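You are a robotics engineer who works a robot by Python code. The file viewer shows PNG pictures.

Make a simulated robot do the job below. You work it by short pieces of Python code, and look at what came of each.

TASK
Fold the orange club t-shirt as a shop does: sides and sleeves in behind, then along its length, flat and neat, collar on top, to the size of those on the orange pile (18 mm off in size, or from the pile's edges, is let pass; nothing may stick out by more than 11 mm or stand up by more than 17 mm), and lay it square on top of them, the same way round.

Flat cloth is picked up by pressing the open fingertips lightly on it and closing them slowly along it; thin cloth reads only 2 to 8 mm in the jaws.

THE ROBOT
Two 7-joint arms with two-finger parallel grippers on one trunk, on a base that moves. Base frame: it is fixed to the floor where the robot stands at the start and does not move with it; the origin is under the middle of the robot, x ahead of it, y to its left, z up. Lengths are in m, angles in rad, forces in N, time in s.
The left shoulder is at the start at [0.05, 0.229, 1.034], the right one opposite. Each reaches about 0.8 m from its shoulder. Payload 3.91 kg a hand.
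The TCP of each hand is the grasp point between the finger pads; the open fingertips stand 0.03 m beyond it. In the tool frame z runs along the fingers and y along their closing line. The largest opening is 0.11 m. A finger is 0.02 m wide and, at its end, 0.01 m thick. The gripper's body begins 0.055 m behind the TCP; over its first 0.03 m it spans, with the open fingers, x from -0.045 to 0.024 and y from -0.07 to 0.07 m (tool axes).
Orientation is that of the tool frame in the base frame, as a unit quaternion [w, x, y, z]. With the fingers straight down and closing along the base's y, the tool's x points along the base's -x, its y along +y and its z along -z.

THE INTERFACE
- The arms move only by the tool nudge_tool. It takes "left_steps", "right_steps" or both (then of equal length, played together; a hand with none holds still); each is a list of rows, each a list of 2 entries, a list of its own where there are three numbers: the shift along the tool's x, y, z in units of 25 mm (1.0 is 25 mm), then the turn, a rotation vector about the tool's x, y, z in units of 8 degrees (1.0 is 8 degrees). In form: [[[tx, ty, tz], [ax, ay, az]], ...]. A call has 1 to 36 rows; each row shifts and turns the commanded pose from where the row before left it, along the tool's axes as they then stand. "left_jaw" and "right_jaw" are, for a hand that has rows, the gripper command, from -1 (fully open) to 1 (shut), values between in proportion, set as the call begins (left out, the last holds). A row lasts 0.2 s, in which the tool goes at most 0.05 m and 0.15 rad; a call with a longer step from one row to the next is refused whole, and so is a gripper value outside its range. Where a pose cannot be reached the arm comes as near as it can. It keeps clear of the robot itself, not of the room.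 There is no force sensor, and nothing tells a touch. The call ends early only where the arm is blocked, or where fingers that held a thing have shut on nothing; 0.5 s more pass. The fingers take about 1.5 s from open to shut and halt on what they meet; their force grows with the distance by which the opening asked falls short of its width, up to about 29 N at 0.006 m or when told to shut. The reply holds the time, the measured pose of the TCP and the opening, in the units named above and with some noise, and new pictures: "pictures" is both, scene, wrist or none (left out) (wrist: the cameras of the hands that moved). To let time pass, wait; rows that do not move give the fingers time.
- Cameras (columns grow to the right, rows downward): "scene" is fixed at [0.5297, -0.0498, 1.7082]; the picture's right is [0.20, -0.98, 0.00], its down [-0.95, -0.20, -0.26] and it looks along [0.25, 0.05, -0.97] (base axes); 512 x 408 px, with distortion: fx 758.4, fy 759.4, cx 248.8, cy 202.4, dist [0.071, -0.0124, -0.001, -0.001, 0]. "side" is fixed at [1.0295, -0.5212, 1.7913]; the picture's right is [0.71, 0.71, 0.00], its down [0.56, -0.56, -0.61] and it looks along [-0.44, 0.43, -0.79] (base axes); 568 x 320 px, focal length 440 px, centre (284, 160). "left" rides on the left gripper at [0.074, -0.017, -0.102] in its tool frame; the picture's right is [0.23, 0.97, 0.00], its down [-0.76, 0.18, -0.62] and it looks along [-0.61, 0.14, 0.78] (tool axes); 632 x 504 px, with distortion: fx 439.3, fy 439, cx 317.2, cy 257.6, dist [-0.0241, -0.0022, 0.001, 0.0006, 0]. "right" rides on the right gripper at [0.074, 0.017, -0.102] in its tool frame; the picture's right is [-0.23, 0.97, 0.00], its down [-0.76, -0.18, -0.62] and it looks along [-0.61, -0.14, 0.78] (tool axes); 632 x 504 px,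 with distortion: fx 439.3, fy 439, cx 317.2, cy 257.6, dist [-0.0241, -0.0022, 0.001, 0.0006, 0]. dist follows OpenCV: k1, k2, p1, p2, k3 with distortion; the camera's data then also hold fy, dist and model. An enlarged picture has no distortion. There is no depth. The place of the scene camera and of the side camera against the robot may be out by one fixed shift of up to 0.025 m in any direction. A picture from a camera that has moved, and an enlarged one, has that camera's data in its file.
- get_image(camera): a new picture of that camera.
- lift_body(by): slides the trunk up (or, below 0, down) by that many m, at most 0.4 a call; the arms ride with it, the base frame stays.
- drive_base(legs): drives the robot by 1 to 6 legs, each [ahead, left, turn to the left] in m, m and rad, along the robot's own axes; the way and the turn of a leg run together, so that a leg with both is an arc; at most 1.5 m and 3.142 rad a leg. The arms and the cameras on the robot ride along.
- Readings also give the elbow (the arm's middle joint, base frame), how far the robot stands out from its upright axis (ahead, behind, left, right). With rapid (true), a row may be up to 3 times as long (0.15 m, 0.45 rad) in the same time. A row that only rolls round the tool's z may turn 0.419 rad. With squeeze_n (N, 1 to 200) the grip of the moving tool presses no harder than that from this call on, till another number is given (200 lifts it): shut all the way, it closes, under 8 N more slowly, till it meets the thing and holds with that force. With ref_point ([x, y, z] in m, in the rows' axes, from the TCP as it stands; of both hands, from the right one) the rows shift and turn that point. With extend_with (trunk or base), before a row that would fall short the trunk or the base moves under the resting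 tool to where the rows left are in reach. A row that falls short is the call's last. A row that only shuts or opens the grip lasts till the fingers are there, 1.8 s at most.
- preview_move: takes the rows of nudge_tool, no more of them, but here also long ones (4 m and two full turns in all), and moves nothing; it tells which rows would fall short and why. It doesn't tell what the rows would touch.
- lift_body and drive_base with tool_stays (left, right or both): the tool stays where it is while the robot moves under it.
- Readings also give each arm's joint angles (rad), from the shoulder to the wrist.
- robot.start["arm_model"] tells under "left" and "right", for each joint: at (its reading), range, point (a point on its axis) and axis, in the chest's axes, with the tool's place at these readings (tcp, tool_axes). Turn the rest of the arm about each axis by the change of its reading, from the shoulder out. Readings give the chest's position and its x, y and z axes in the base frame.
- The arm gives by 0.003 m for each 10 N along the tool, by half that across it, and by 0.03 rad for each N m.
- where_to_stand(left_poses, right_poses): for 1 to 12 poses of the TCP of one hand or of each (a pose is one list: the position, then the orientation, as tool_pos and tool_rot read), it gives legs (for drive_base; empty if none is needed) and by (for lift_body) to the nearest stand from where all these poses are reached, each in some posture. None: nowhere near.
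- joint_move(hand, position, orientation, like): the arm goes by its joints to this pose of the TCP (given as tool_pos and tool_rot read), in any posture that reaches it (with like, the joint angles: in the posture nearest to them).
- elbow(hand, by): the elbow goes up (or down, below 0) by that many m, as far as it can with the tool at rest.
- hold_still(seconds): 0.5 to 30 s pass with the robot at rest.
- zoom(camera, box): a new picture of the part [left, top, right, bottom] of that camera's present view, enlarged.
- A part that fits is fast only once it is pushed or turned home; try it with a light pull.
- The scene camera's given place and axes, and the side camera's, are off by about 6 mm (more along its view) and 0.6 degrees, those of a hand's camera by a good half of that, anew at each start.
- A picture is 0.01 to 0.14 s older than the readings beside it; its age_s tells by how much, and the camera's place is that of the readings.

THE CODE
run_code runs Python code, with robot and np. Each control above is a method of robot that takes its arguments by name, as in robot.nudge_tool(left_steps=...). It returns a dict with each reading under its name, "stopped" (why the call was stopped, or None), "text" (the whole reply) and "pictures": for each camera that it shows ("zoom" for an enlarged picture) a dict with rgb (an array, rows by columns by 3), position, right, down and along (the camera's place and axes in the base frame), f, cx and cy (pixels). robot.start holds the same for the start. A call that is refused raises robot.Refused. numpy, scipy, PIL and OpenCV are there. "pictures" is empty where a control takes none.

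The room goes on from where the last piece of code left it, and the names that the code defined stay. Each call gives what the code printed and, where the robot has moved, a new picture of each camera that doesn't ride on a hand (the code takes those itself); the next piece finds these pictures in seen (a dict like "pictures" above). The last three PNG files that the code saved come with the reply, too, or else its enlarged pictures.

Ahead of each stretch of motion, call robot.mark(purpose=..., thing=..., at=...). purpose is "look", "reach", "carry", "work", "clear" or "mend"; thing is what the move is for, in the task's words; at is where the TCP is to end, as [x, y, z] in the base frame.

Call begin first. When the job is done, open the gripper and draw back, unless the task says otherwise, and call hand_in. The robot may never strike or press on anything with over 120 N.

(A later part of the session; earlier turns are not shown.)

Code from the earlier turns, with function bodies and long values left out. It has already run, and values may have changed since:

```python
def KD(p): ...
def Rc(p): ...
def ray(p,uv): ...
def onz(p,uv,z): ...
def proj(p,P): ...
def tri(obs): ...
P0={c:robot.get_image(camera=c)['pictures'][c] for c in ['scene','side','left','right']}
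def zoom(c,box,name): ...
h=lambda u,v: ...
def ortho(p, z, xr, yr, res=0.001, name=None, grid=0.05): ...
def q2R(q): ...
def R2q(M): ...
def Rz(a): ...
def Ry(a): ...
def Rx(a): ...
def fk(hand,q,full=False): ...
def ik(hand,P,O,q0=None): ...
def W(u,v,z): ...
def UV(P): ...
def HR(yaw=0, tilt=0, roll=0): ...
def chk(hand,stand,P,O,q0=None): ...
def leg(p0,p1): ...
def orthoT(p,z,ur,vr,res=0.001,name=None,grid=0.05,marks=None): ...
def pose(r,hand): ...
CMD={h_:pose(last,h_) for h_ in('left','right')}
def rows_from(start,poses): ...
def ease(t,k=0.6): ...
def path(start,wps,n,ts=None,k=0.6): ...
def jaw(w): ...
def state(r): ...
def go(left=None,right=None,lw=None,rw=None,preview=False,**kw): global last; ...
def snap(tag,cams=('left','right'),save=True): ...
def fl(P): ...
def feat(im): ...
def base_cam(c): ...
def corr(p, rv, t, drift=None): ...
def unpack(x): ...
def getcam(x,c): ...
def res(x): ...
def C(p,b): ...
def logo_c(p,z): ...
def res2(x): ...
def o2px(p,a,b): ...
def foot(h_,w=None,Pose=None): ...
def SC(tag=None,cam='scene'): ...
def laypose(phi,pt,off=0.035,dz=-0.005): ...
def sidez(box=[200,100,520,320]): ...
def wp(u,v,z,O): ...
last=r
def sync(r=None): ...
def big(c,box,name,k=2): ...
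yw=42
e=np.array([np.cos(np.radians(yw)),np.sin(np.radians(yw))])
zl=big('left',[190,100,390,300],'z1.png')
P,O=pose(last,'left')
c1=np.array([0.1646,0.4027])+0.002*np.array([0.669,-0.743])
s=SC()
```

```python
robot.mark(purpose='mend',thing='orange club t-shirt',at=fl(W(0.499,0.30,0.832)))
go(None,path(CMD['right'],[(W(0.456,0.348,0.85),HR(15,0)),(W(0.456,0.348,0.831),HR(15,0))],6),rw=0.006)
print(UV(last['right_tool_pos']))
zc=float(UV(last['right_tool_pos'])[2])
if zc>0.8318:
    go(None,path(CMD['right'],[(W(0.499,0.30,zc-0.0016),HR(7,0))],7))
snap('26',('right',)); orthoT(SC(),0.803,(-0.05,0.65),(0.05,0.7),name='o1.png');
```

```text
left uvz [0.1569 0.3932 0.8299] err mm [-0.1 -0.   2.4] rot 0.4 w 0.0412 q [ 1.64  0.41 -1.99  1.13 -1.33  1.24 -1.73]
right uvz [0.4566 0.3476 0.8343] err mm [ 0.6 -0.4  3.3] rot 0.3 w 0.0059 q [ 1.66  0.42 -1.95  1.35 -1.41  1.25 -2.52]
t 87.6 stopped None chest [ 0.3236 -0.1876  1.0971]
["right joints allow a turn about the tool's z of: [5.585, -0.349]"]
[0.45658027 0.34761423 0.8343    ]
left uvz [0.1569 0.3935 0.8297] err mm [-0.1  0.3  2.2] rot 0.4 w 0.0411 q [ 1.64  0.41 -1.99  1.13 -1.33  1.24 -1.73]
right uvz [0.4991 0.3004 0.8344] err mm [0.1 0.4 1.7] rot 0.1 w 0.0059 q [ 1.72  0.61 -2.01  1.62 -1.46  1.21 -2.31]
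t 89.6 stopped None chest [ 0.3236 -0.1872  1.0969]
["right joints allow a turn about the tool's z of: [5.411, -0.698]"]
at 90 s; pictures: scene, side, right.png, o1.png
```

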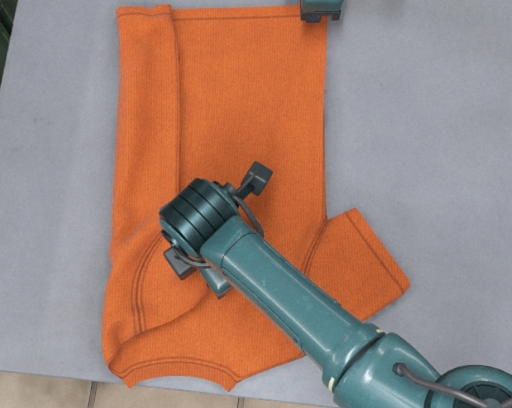

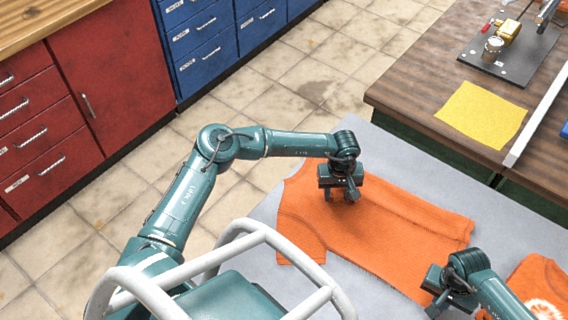

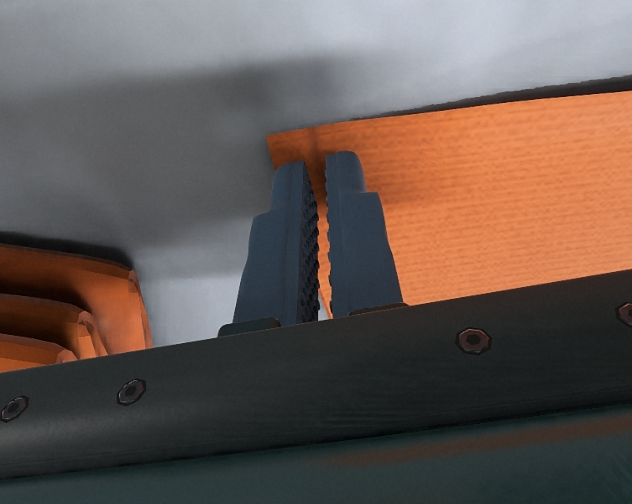

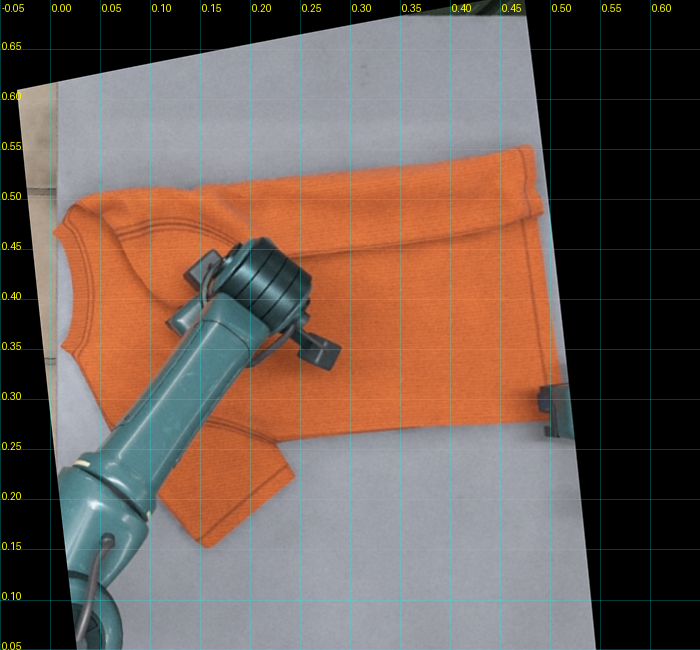

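```python
st=(0.3235,-0.187,-0.6,1.096)
def mx(hand,st,pts,q=None,show=True):
    q=np.array(last[hand+'_joint angles']) if q is None else q; es=[]
    for P_,O_ in pts:
        q,e=chk(hand,st,P_,O_,q); es.append(e)
        if show: print(hand,UV(P_).round(3),round(e,4),q.round(2))
    return max(es)
for zc in(1.096,1.18):
  st=(0.3235,-0.187,-0.6,zc); print(zc)
  mx('left',st,[(W(0.162,0.175,0.832),HR(5,25)),(W(0.17,0.10,0.88),HR(0,15)),(W(0.15,0.21,0.98),HR(0,-10)),(W(0.16,0.35,0.86),HR(0,-25)),(W(0.16,0.35,0.86),HR(0,-35))])
  mx('right',st,[(W(0.488,0.293,0.835),HR(5,25)),(W(0.49,0.16,0.86),HR(0,15)),(W(0.47,0.21,0.90),HR(0,-10)),(W(0.48,0.28,0.85),HR(0,-30)),(W(0.48,0.28,0.85),HR(0,-45))])
```

```text
1.096
left [0.162 0.175 0.832] 0.0001 [ 1.66  0.8  -2.07  2.4  -2.3   1.33 -1.29]
left [0.17 0.1  0.88] 0.0329 [ 1.73  0.79 -1.88  2.46 -1.87  1.41 -1.42]
left [0.15 0.21 0.98] 0.0001 [ 1.8   0.8  -1.62  1.9  -1.23  1.7  -2.01]
left [0.16 0.35 0.86] 0.0002 [ 1.52  0.31 -1.72  0.85 -1.27  1.79 -2.58]
left [0.16 0.35 0.86] 0.0002 [ 1.5   0.13 -1.83  0.48 -1.15  1.96 -2.77]
right [0.488 0.293 0.835] 0.0001 [ 1.66  0.75 -1.98  1.98 -2.1   1.08 -1.82]
right [0.49 0.16 0.86] 0.0 [ 1.75  0.85 -1.98  2.38 -1.96  1.29 -1.56]
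right [0.47 0.21 0.9 ] 0.0001 [ 1.71  0.68 -1.77  1.88 -1.34  1.5  -1.98]
right [0.48 0.28 0.85] 0.0001 [ 1.52  0.43 -1.76  1.2  -1.18  1.74 -2.39]
right [0.48 0.28 0.85] 0.0001 [ 1.48  0.28 -1.83  0.88 -1.02  1.96 -2.53]
1.18
left [0.162 0.175 0.832] 0.0001 [ 1.44  0.75 -2.14  2.25 -2.55  1.26 -1.23]
left [0.17 0.1  0.88] 0.0086 [ 1.53  0.78 -2.09  2.46 -2.29  1.33 -1.29]
left [0.15 0.21 0.98] 0.0001 [ 1.64  0.8  -1.7   1.92 -1.39  1.55 -2.02]
left [0.16 0.35 0.86] 0.0002 [ 1.37  0.24 -1.72  0.69 -1.35  1.68 -2.68]
left [0.16 0.35 0.86] 0.0069 [ 1.31 -0.02 -1.72  0.15 -1.36  1.88 -2.95]
right [0.488 0.293 0.835] 0.0001 [ 1.45  0.7  -2.    1.86 -2.3   0.99 -1.76]
right [0.49 0.16 0.86] 0.0 [ 1.48  0.82 -2.02  2.28 -2.25  1.23 -1.52]
right [0.47 0.21 0.9 ] 0.0001 [ 1.49  0.67 -1.77  1.84 -1.54  1.42 -1.99]
right [0.48 0.28 0.85] 0.0001 [ 1.33  0.38 -1.71  1.07 -1.33  1.67 -2.46]
right [0.48 0.28 0.85] 0.0001 [ 1.27  0.18 -1.71  0.64 -1.24  1.93 -2.66]
at 90 s; pictures: none, as the robot has not moved
```

```python
def tipP(u,v,zt,O):
    # TCP such that the lowest fingertip edge (mid between the fingers) is at (u,v) and TCP-equivalent height zt
    sx=-np.sign(O[2,0]) if abs(O[2,0])>0.03 else 0
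    return W(u,v,zt-0.03)-O@np.array([0.01*sx,0,0.03])
OL,OR=HR(6,22),HR(5,22)
gL=np.array([0.162,0.175]); gR=np.array([0.488,0.295])
Lp=path(CMD['left'],[(W(0.157,0.385,0.875),HR(38,2)),(W(0.16,0.25,0.89),HR(18,14)),(tipP(*gL,0.85,OL),OL)],12)
Rp=path(CMD['right'],[(W(0.498,0.299,0.856),HR(6,6)),(tipP(*gR,0.853,OR),OR)],12,ts=[0.3,1])
r=go(Lp,Rp,preview=True)
if 'every row' in r['text']:
    robot.mark(purpose='reach',thing='orange club t-shirt',at=fl(tipP(*gL,0.83,OL)))
    go(Lp[:3],Rp[:3]); go(Lp[3:],Rp[3:],lw=0.033,rw=0.033); snap('27')
    big('scene',[85,190,285,390],'z1.png')
```

```text
every row is in reach
left uvz [0.1564 0.3813 0.8775] err mm [-0.7 -0.1  0.4] rot 0.2 w 0.0416 q [ 1.75  0.46 -1.98  1.28 -1.36  1.3  -1.73]
right uvz [0.499  0.2996 0.8526] err mm [0.4 0.1 1.3] rot 0.3 w 0.0059 q [ 1.76  0.64 -2.01  1.7  -1.51  1.2  -2.24]
t 90.7 stopped None chest [ 0.3235 -0.1868  1.097 ]
["left joints allow a turn about the tool's z of: [1.222, -4.887]", "right joints allow a turn about the tool's z of: [5.411, -0.698]"]
left uvz [0.1624 0.1728 0.8519] err mm [ 0.2 -0.2  0.3] rot 0.3 w 0.0326 q [ 1.9   0.74 -2.2   2.4  -2.12  1.22 -1.25]
right uvz [0.4881 0.2933 0.8549] err mm [-0.   0.2  0.3] rot 0.3 w 0.0328 q [ 1.81  0.71 -2.08  1.97 -1.94  1.04 -1.86]
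t 92.9 stopped None chest [ 0.3237 -0.1869  1.0954]
["left joints allow a turn about the tool's z of: [1.92, -4.887]", "right joints allow a turn about the tool's z of: [5.061, -1.222]"]
at 93 s; pictures: scene, side, left.png, right.png, z1.png
```

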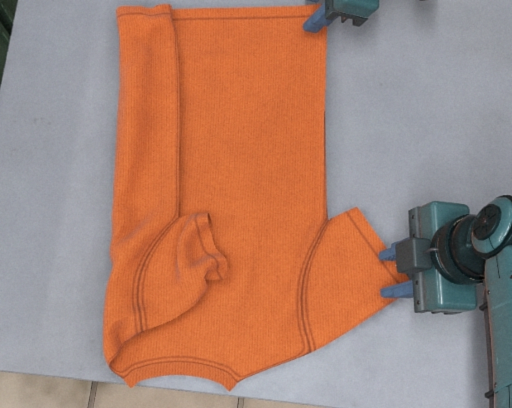

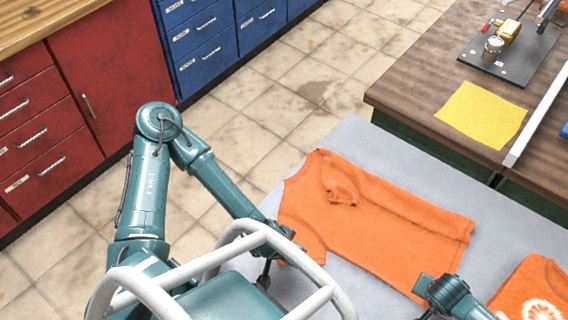

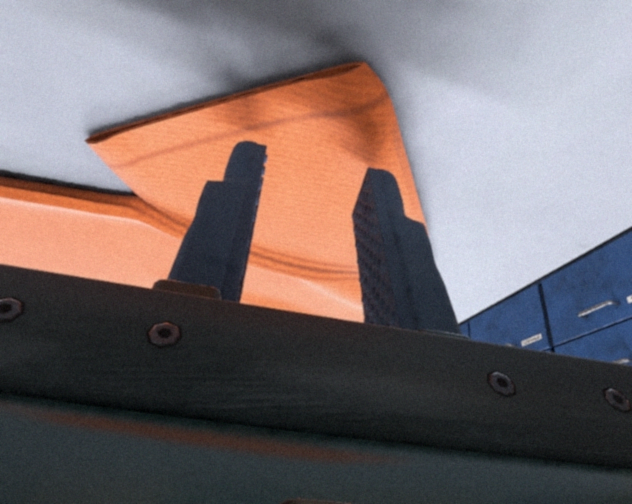

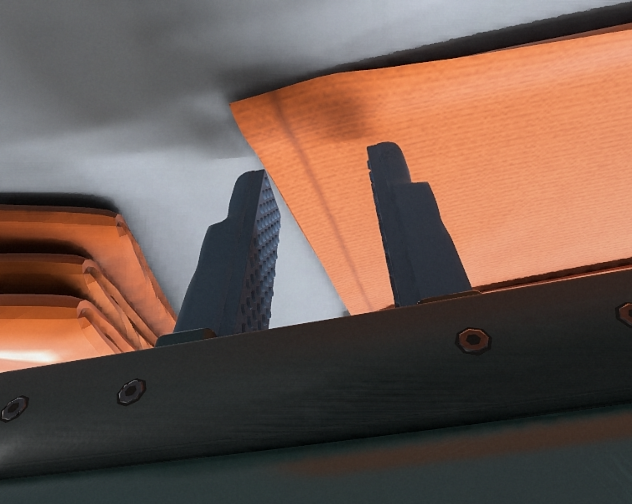

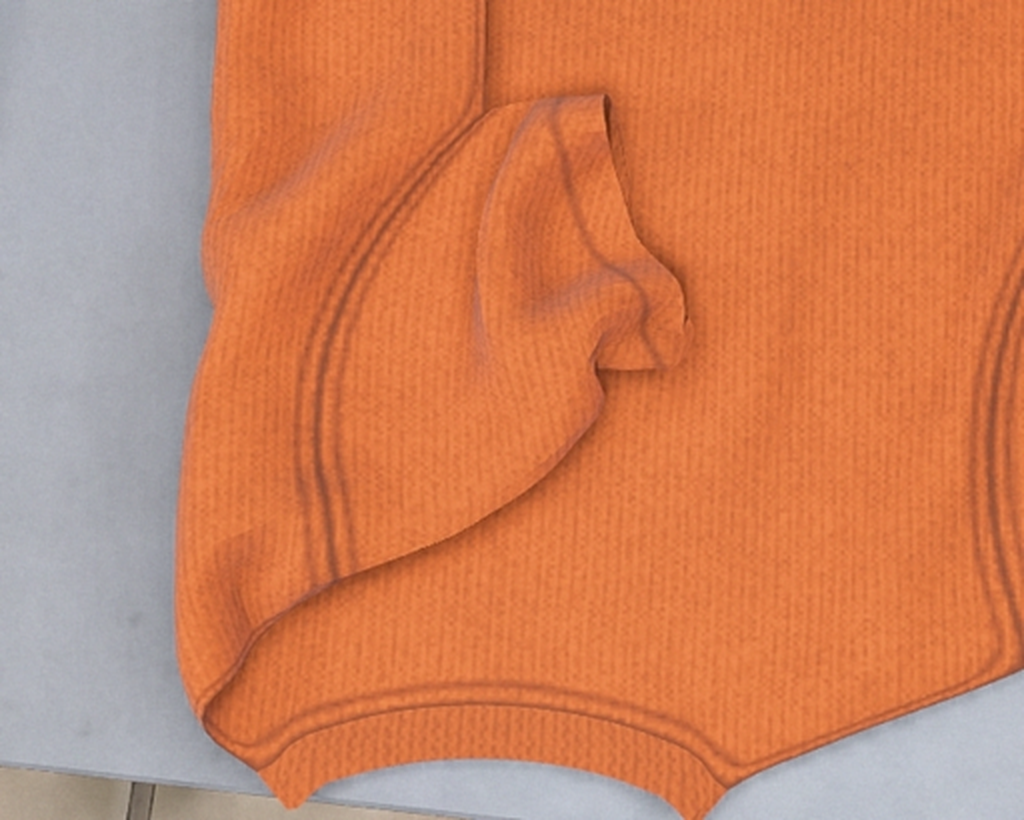

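```python
za=big('scene',[130,205,255,305],'z1.png'); zb=big('side',[295,143,390,215],'z2.png')
```

```text
at 93 s; pictures: z1.png, z2.png
```

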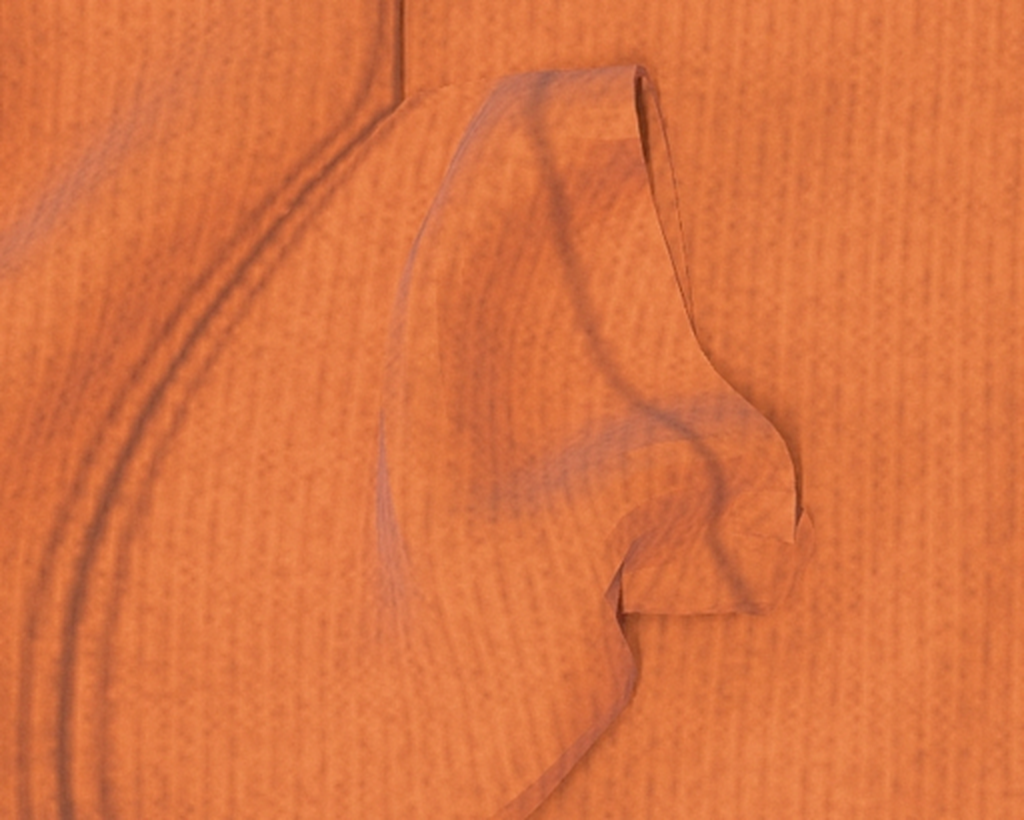

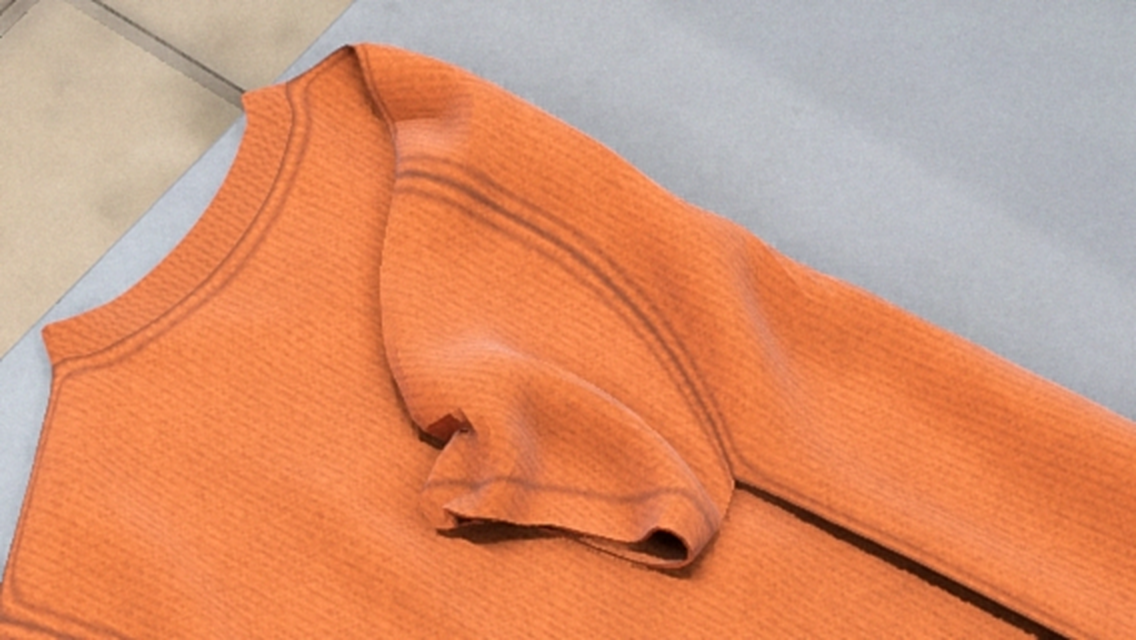

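```python
H2=lambda a:((a[0]-.5)/2,(a[1]-.5)/2)
for nm,a,b in[('armpit',(403,100),(735,482)),('kinktop',(622,565),(466,422)),('tip',(808,515),(440,528)),('cufflow',(640,70),(692,562)),('stitch ridge',(715,470),(490,480)),('stitch ridge2',(535,130),(680,493))]:
    X,e_=tri([(za,H2(a)),(zb,H2(b))]); print(nm,UV(X).round(4),e_)
```

```text
armpit [0.2099 0.4382 0.8018] [0.001, 0.001]
kinktop [0.1404 0.3953 0.8193] [0.0002, 0.0002]
tip [0.1522 0.3694 0.8041] [0.001, 0.001]
cufflow [0.2168 0.4029 0.8077] [0.0008, 0.0008]
stitch ridge [0.1566 0.3842 0.8163] [0.0008, 0.0008]
stitch ridge2 [0.2035 0.416  0.8165] [0.0001, 0.0001]
at 93 s; pictures: none, as the robot has not moved
```

```python
Os=HR(-15,0)
Lp=path(CMD['left'],[(W(0.165,0.30,0.89),HR(-5,10)),(W(0.168,0.44,0.875),Os),(W(0.168,0.452,0.845),Os),(W(0.166,0.445,0.8345),Os)],14)
Lq=path(Lp[-1],[(W(0.145,0.385,0.8335),Os),(W(0.128,0.335,0.8335),Os)],10,k=0.3)
r=go(Lp+Lq,None,preview=True)
if 'every row' in r['text']:
    robot.mark(purpose='mend',thing='orange club t-shirt',at=fl(Lq[-1][0]))
    go(Lp+Lq,None,lw=0.012); snap('28',('left',)); big('side',[295,143,390,215],'z2.png')
```

```text
every row is in reach
left uvz [0.1274 0.3348 0.8339] err mm [-0.6 -0.2  0.4] rot 0.4 w 0.0114 q [ 1.74  0.61 -2.07  1.49 -1.39  1.18 -2.58]
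right uvz [0.4881 0.2932 0.855 ] err mm [-0.1  0.1  0.4] rot 0.1 w 0.0328 q [ 1.81  0.71 -2.08  1.97 -1.94  1.04 -1.86]
t 98.1 stopped None chest [ 0.3235 -0.1869  1.0963]
["left joints allow a turn about the tool's z of: [0.349, -5.76]"]
at 98 s; pictures: scene, side, left.png, z2.png
```

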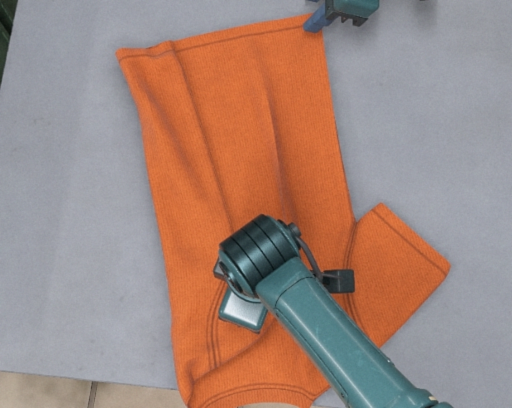

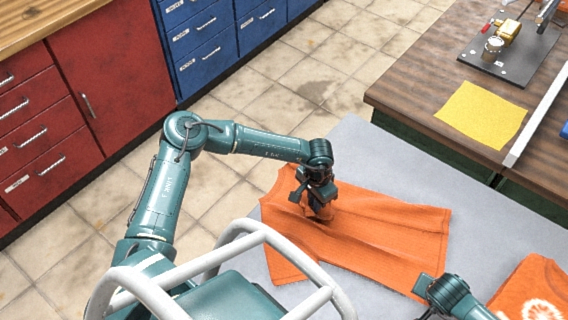

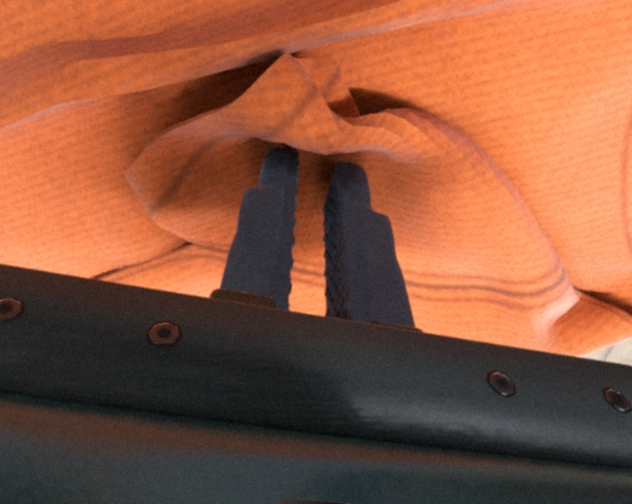

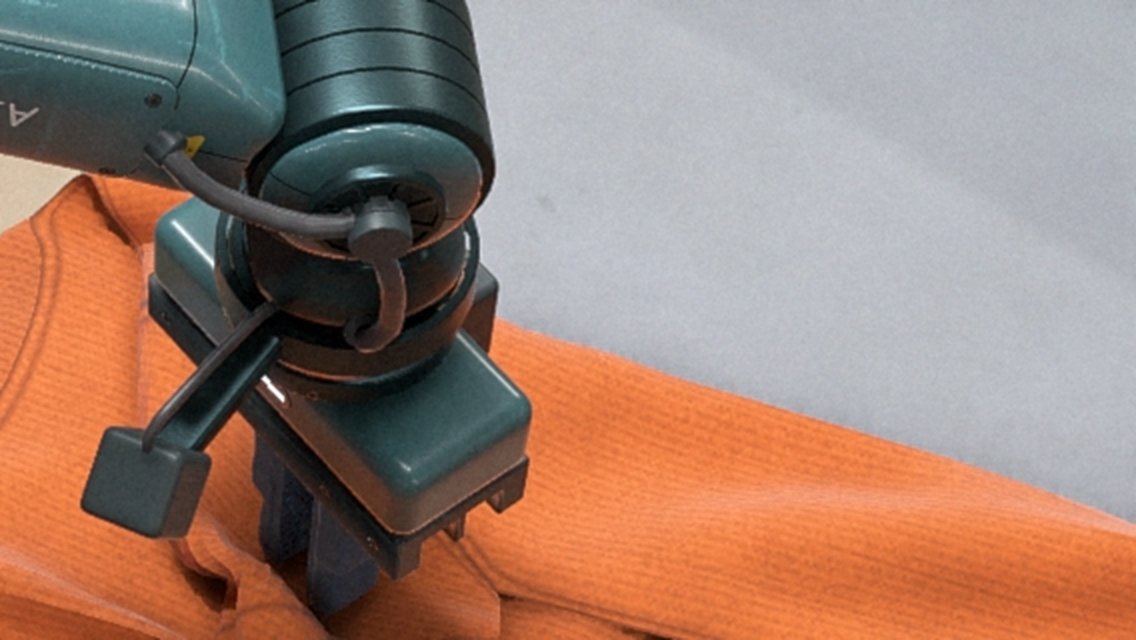

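```python
Lp=path(CMD['left'],[(W(0.13,0.337,0.865),Os),(W(0.13,0.28,0.91),HR(-5,0))],5)
go(Lp,None); snap('29',('left',)); big('side',[250,150,460,310],'z2.png')
orthoT(SC(),0.803,(-0.08,0.62),(0.0,0.65),name='o1.png');
```

```text
left uvz [0.1293 0.2802 0.9099] err mm [-0.7  0.2 -0.1] rot 0.2 w 0.0116 q [ 1.95  0.73 -2.06  1.78 -1.34  1.3  -2.28]
right uvz [0.4881 0.2933 0.8549] err mm [-0.   0.2  0.3] rot 0.1 w 0.0328 q [ 1.81  0.71 -2.08  1.97 -1.94  1.04 -1.86]
t 99.5 stopped None chest [ 0.3235 -0.1867  1.096 ]
["left joints allow a turn about the tool's z of: [0.698, -5.411]"]
at 99 s; pictures: scene, side, left.png, z2.png, o1.png
```

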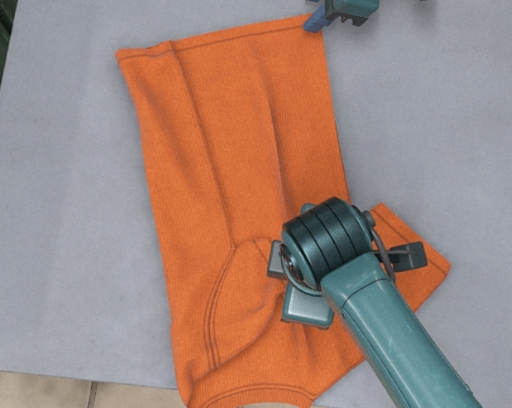

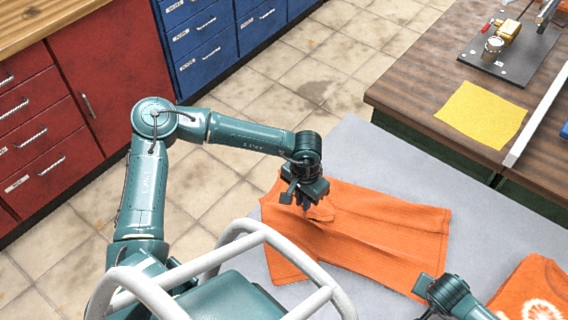

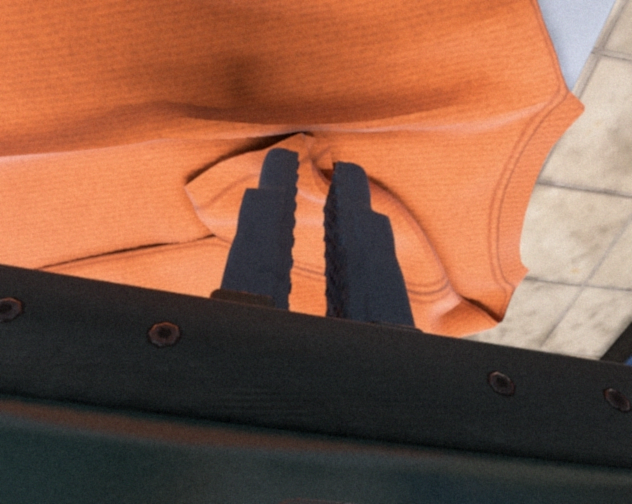

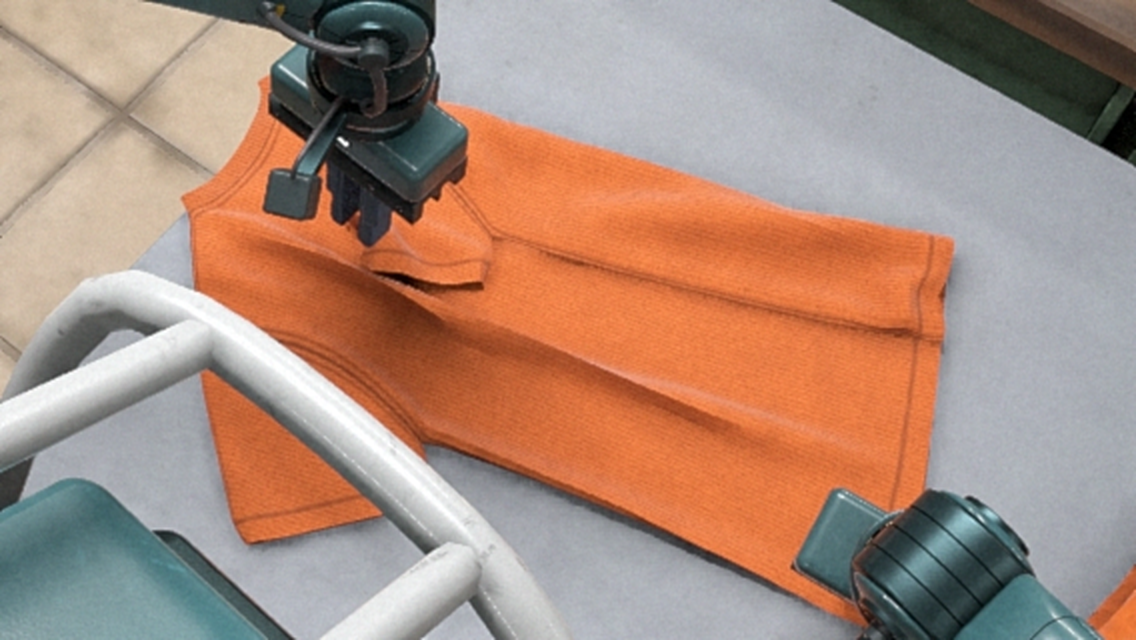

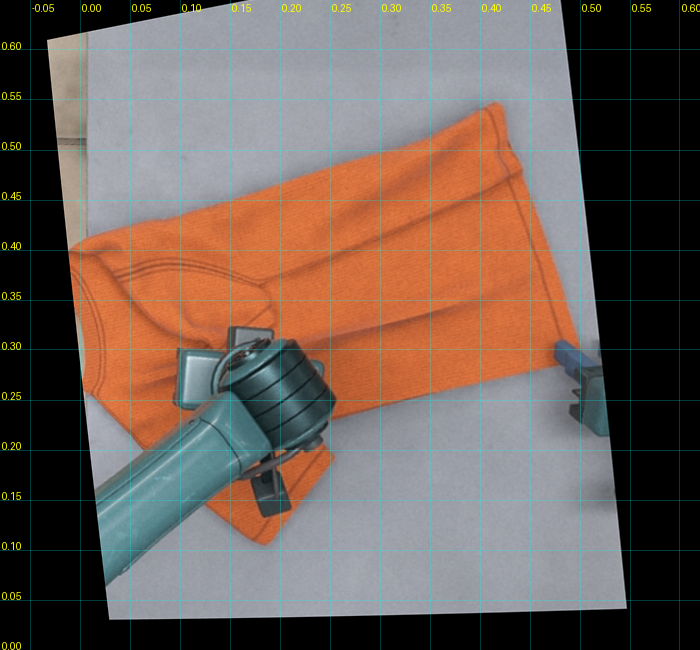

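```python
za=big('left',[170,100,470,340],'z1.png'); zb=big('side',[285,175,380,245],'z2.png')
orthoT(C(P0['left29'],'left'),0.808,(0.0,0.26),(0.22,0.45),res=0.0004,name='o1.png',grid=0.02);
```

```text
at 99 s; pictures: z1.png, z2.png, o1.png
```

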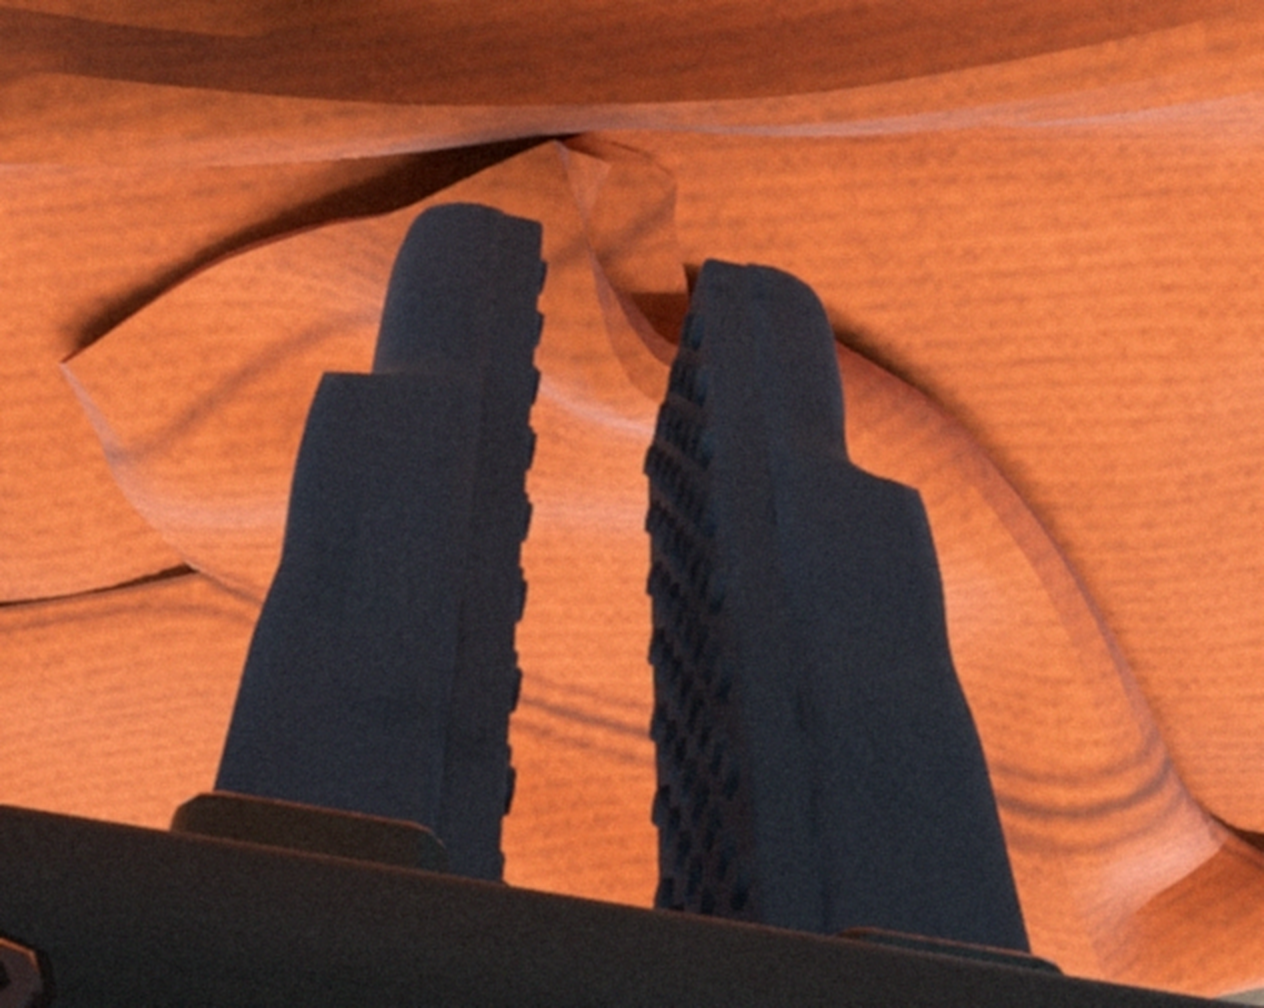

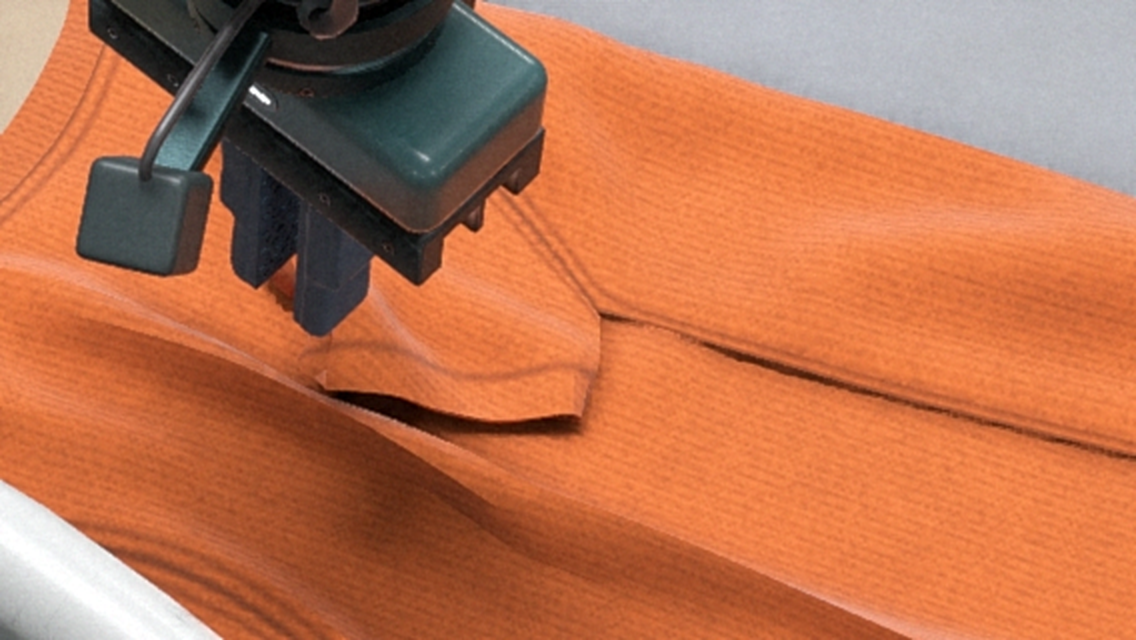

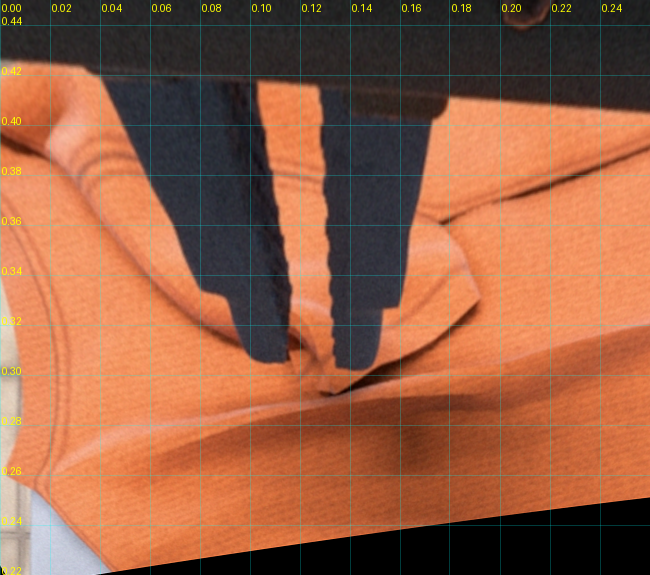

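```python
OA=HR(28,22); OT=HR(-18,0)
Rp=path(CMD['right'],[(W(0.44,0.32,0.885),HR(12,22)),(W(0.27,0.43,0.88),OA),(tipP(0.245,0.445,0.8325,OA),OA)],14)
Lp=path(CMD['left'],[(W(0.124,0.299,0.86),OT),(W(0.123,0.298,0.845),OT)],14)
r=go(Lp,Rp,preview=True)
if 'every row' in r['text']:
    robot.mark(purpose='mend',thing='orange club t-shirt',at=fl(W(0.123,0.298,0.83)))
    go(Lp,Rp,lw=0.003,rw=0.02); snap('30')
```

```text
every row is in reach
left uvz [0.1232 0.2975 0.8453] err mm [ 0.2 -0.5  0.3] rot 0.2 w 0.0031 q [ 1.81  0.69 -2.1   1.68 -1.42  1.18 -2.53]
right uvz [0.2466 0.4437 0.8368] err mm [0.7 0.4 2.7] rot 0.2 w 0.0198 q [ 1.5  -0.2  -1.83  0.62 -1.55  1.01 -2.78]
t 102.8 stopped None chest [ 0.3235 -0.1873  1.095 ]
["left joints allow a turn about the tool's z of: [0.349, -5.585]", "right joints allow a turn about the tool's z of: [5.76, -0.175]"]
at 103 s; pictures: scene, side, left.png, right.png
```

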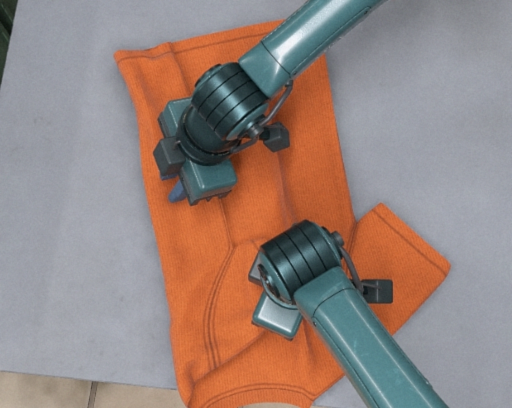

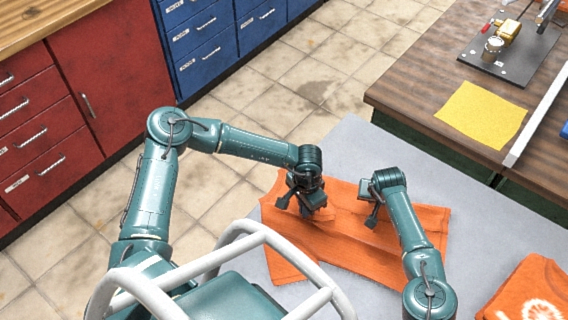

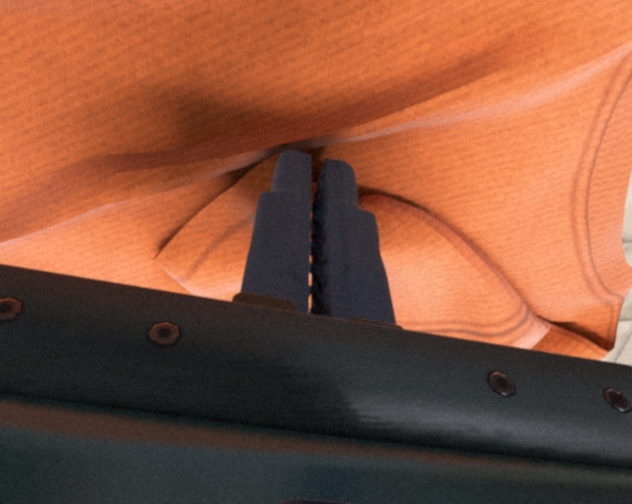

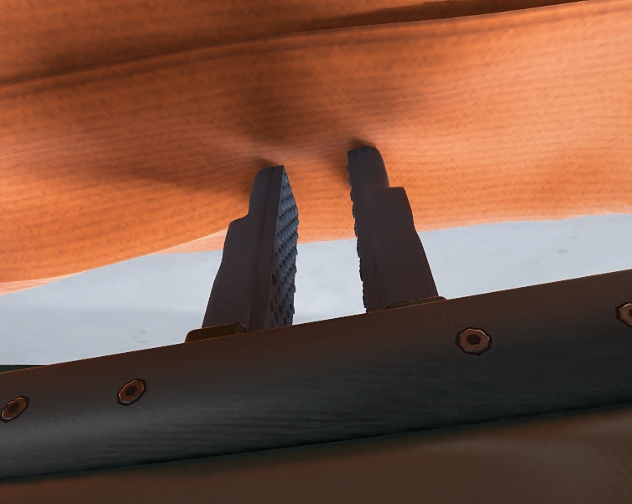

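```python
go(path(CMD['left'],[(W(0.123,0.298,0.8292),OT)],3),None)
go(path(CMD['left'],[(W(0.107,0.262,0.8292),HR(-10,0))],7),None)
snap('31',('left',)); big('side',[275,175,380,250],'z2.png');
```

```text
left uvz [0.123  0.2973 0.8319] err mm [ 0.  -0.7  2.7] rot 0.3 w 0.0031 q [ 1.78  0.69 -2.1   1.67 -1.44  1.16 -2.53]
right uvz [0.2467 0.4435 0.8369] err mm [0.8 0.2 2.8] rot 0.3 w 0.0198 q [ 1.5  -0.19 -1.83  0.62 -1.55  1.01 -2.78]
t 103.9 stopped None chest [ 0.3235 -0.1876  1.095 ]
["left joints allow a turn about the tool's z of: [0.349, -5.585]"]
left uvz [0.1068 0.2619 0.8304] err mm [-0.2 -0.1  1.2] rot 0.3 w 0.0031 q [ 1.82  0.79 -2.14  1.83 -1.5   1.15 -2.33]
right uvz [0.2458 0.4432 0.8369] err mm [-0.1 -0.1  2.8] rot 0.3 w 0.0199 q [ 1.5  -0.2  -1.83  0.62 -1.55  1.01 -2.78]
t 105.7 stopped None chest [ 0.3234 -0.1874  1.0948]
["left joints allow a turn about the tool's z of: [0.524, -5.411]"]
at 106 s; pictures: scene, side, left.png, z2.png
```

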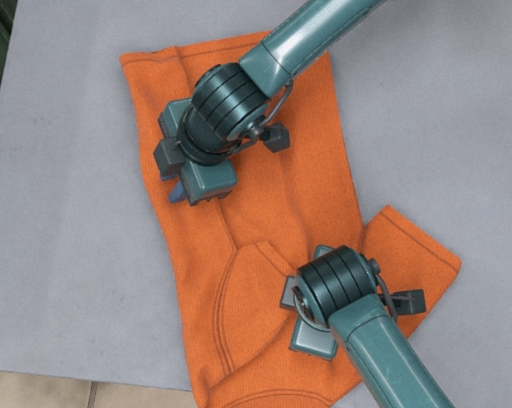

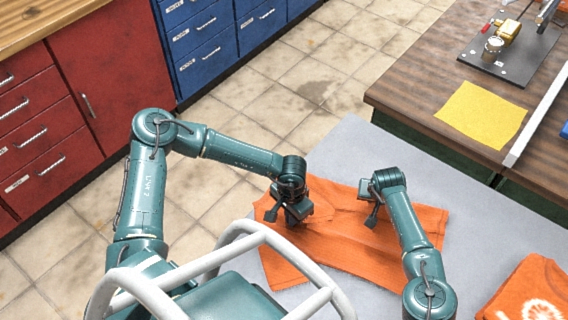

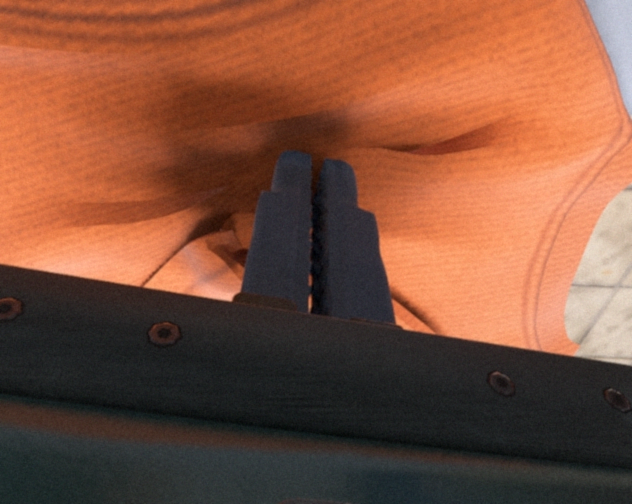

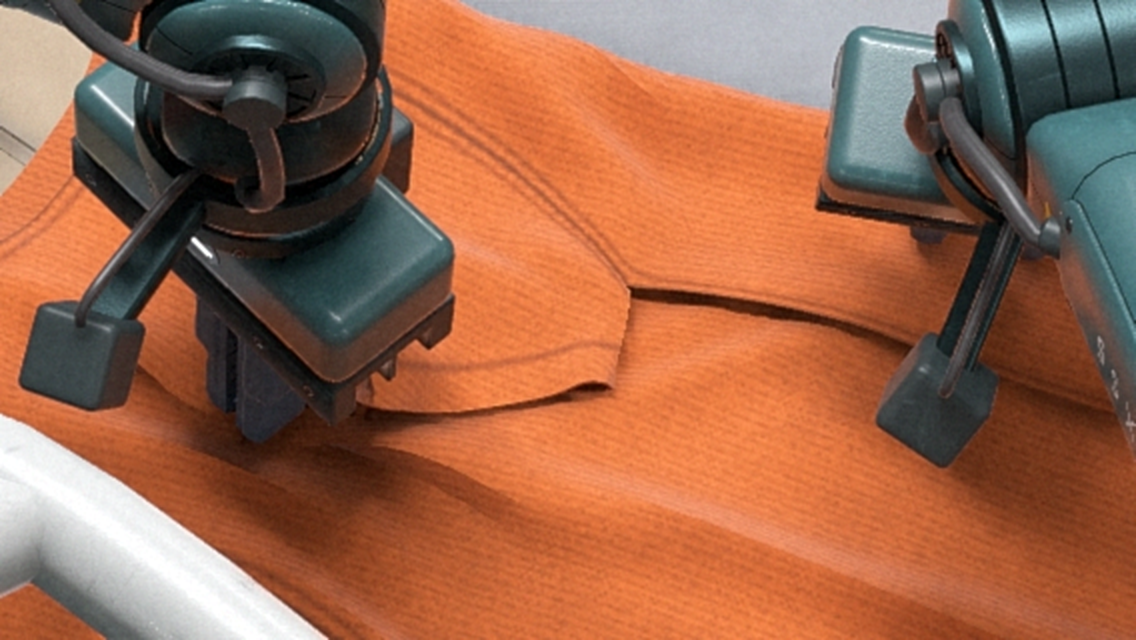

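```python
Lp=path(CMD['left'],[(W(0.108,0.26,0.87),HR(-8,0)),(W(0.17,0.135,0.895),HR(20,8))],12,ts=[0.3,1])
Rp=path(CMD['right'],[(W(0.25,0.44,0.875),OA),(W(0.46,0.295,0.885),HR(18,22))],12,ts=[0.25,1])
r=go(Lp,Rp,preview=True)
if 'every row' in r['text']:
    robot.mark(purpose='reach',thing='orange club t-shirt',at=fl(Lp[-1][0]))
    go(Lp[:3],Rp[:3]); go(Lp[3:],Rp[3:],lw=0.033,rw=0.033); snap('32')
    orthoT(SC(),0.803,(-0.08,0.62),(0.0,0.65),name='o1.png'); big('side',[275,160,380,235],'z2.png'); big('scene',[180,220,330,400],'z1.png')
```

```text
every row is in reach
left uvz [0.1072 0.2603 0.8589] err mm [-0.2 -0.8  0.1] rot 0.3 w 0.0031 q [ 1.88  0.8  -2.13  1.86 -1.45  1.2  -2.31]
right uvz [0.2491 0.4419 0.8704] err mm [0.6 0.7 0.4] rot 0.3 w 0.0198 q [ 1.57 -0.16 -1.81  0.7  -1.54  1.06 -2.74]
t 106.8 stopped None chest [ 0.3233 -0.1869  1.0954]
["left joints allow a turn about the tool's z of: [0.698, -5.411]", "right joints allow a turn about the tool's z of: [5.76, -0.175]"]
left uvz [0.1695 0.1354 0.8954] err mm [-0.5  0.4  0.4] rot 0.2 w 0.0331 q [ 2.04  0.74 -2.1   2.4  -1.62  1.23 -1.19]
right uvz [0.4601 0.2948 0.8857] err mm [ 0.1 -0.2  0.7] rot 0.3 w 0.0328 q [ 1.84  0.7  -2.01  1.96 -1.82  1.02 -2.12]
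t 109.1 stopped None chest [ 0.3233 -0.1868  1.0956]
["left joints allow a turn about the tool's z of: [1.745, -4.189]", "right joints allow a turn about the tool's z of: [5.236, -0.873]"]
at 109 s; pictures: scene, side, o1.png, z2.png, z1.png
```

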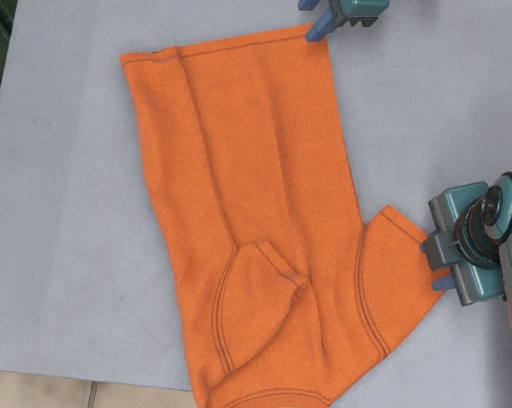

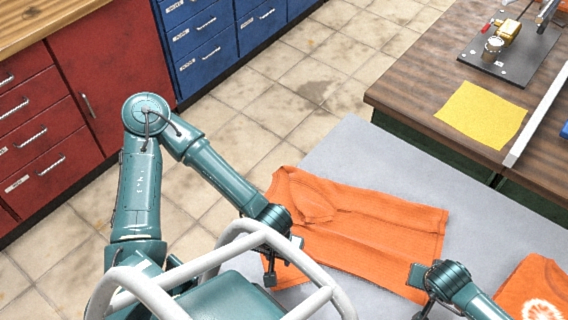

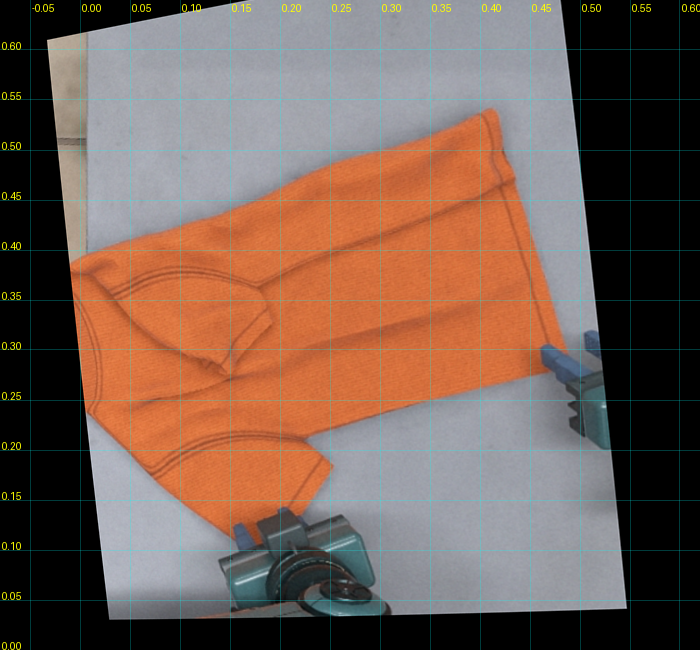

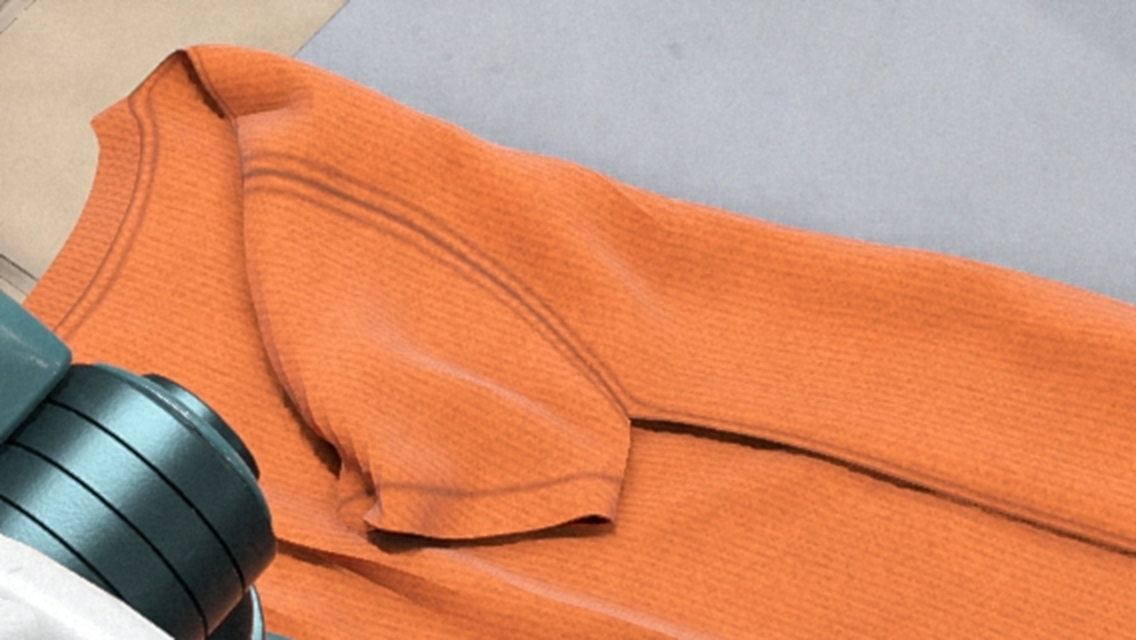

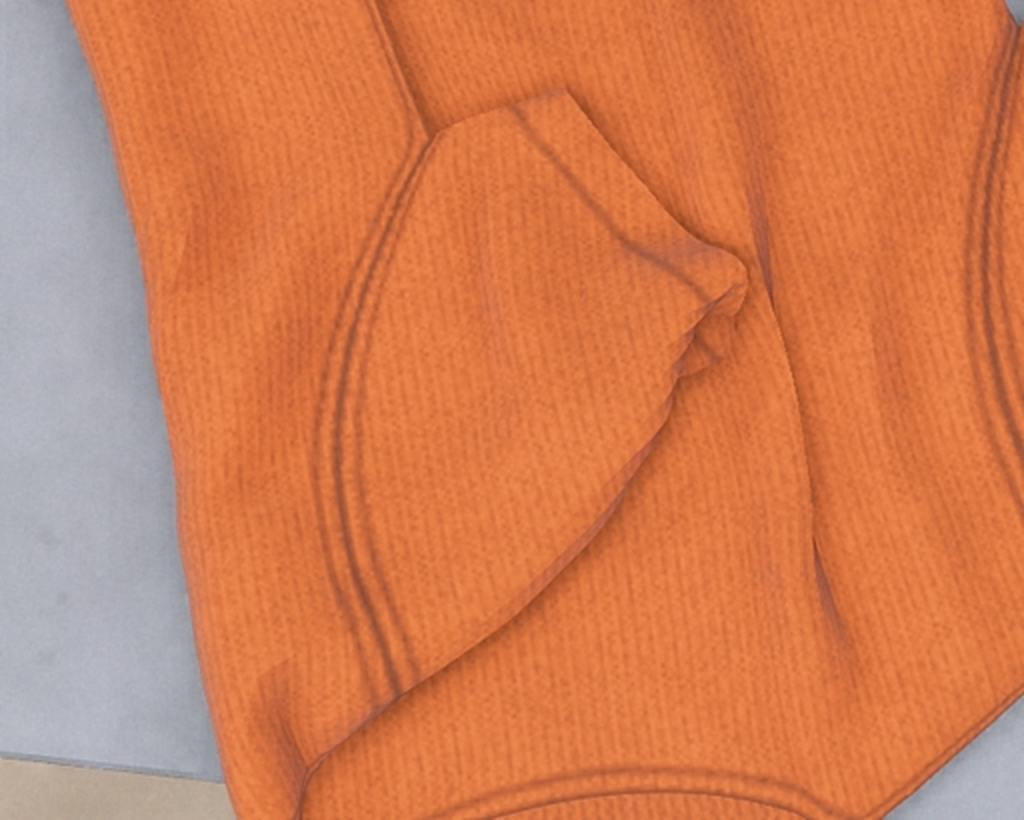

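```python
orthoT(C(P0['left32'],'left'),0.801,(0.1,0.28),(0.06,0.22),res=0.0003,name='o1.png',grid=0.02)
orthoT(C(P0['right32'],'right'),0.801,(0.38,0.56),(0.24,0.40),res=0.0003,name='o2.png',grid=0.02)
for t in(8,15,22):
    O_=HR(22,t); print(t); go(path(CMD['left'],[(tipP(0.17,0.118,0.829,O_),O_)],6),None,preview=True)
```

```text
8
every row is in reach
15
every row is in reach
22
every row is in reach
at 109 s; pictures: scene, side, o1.png, o2.png
```

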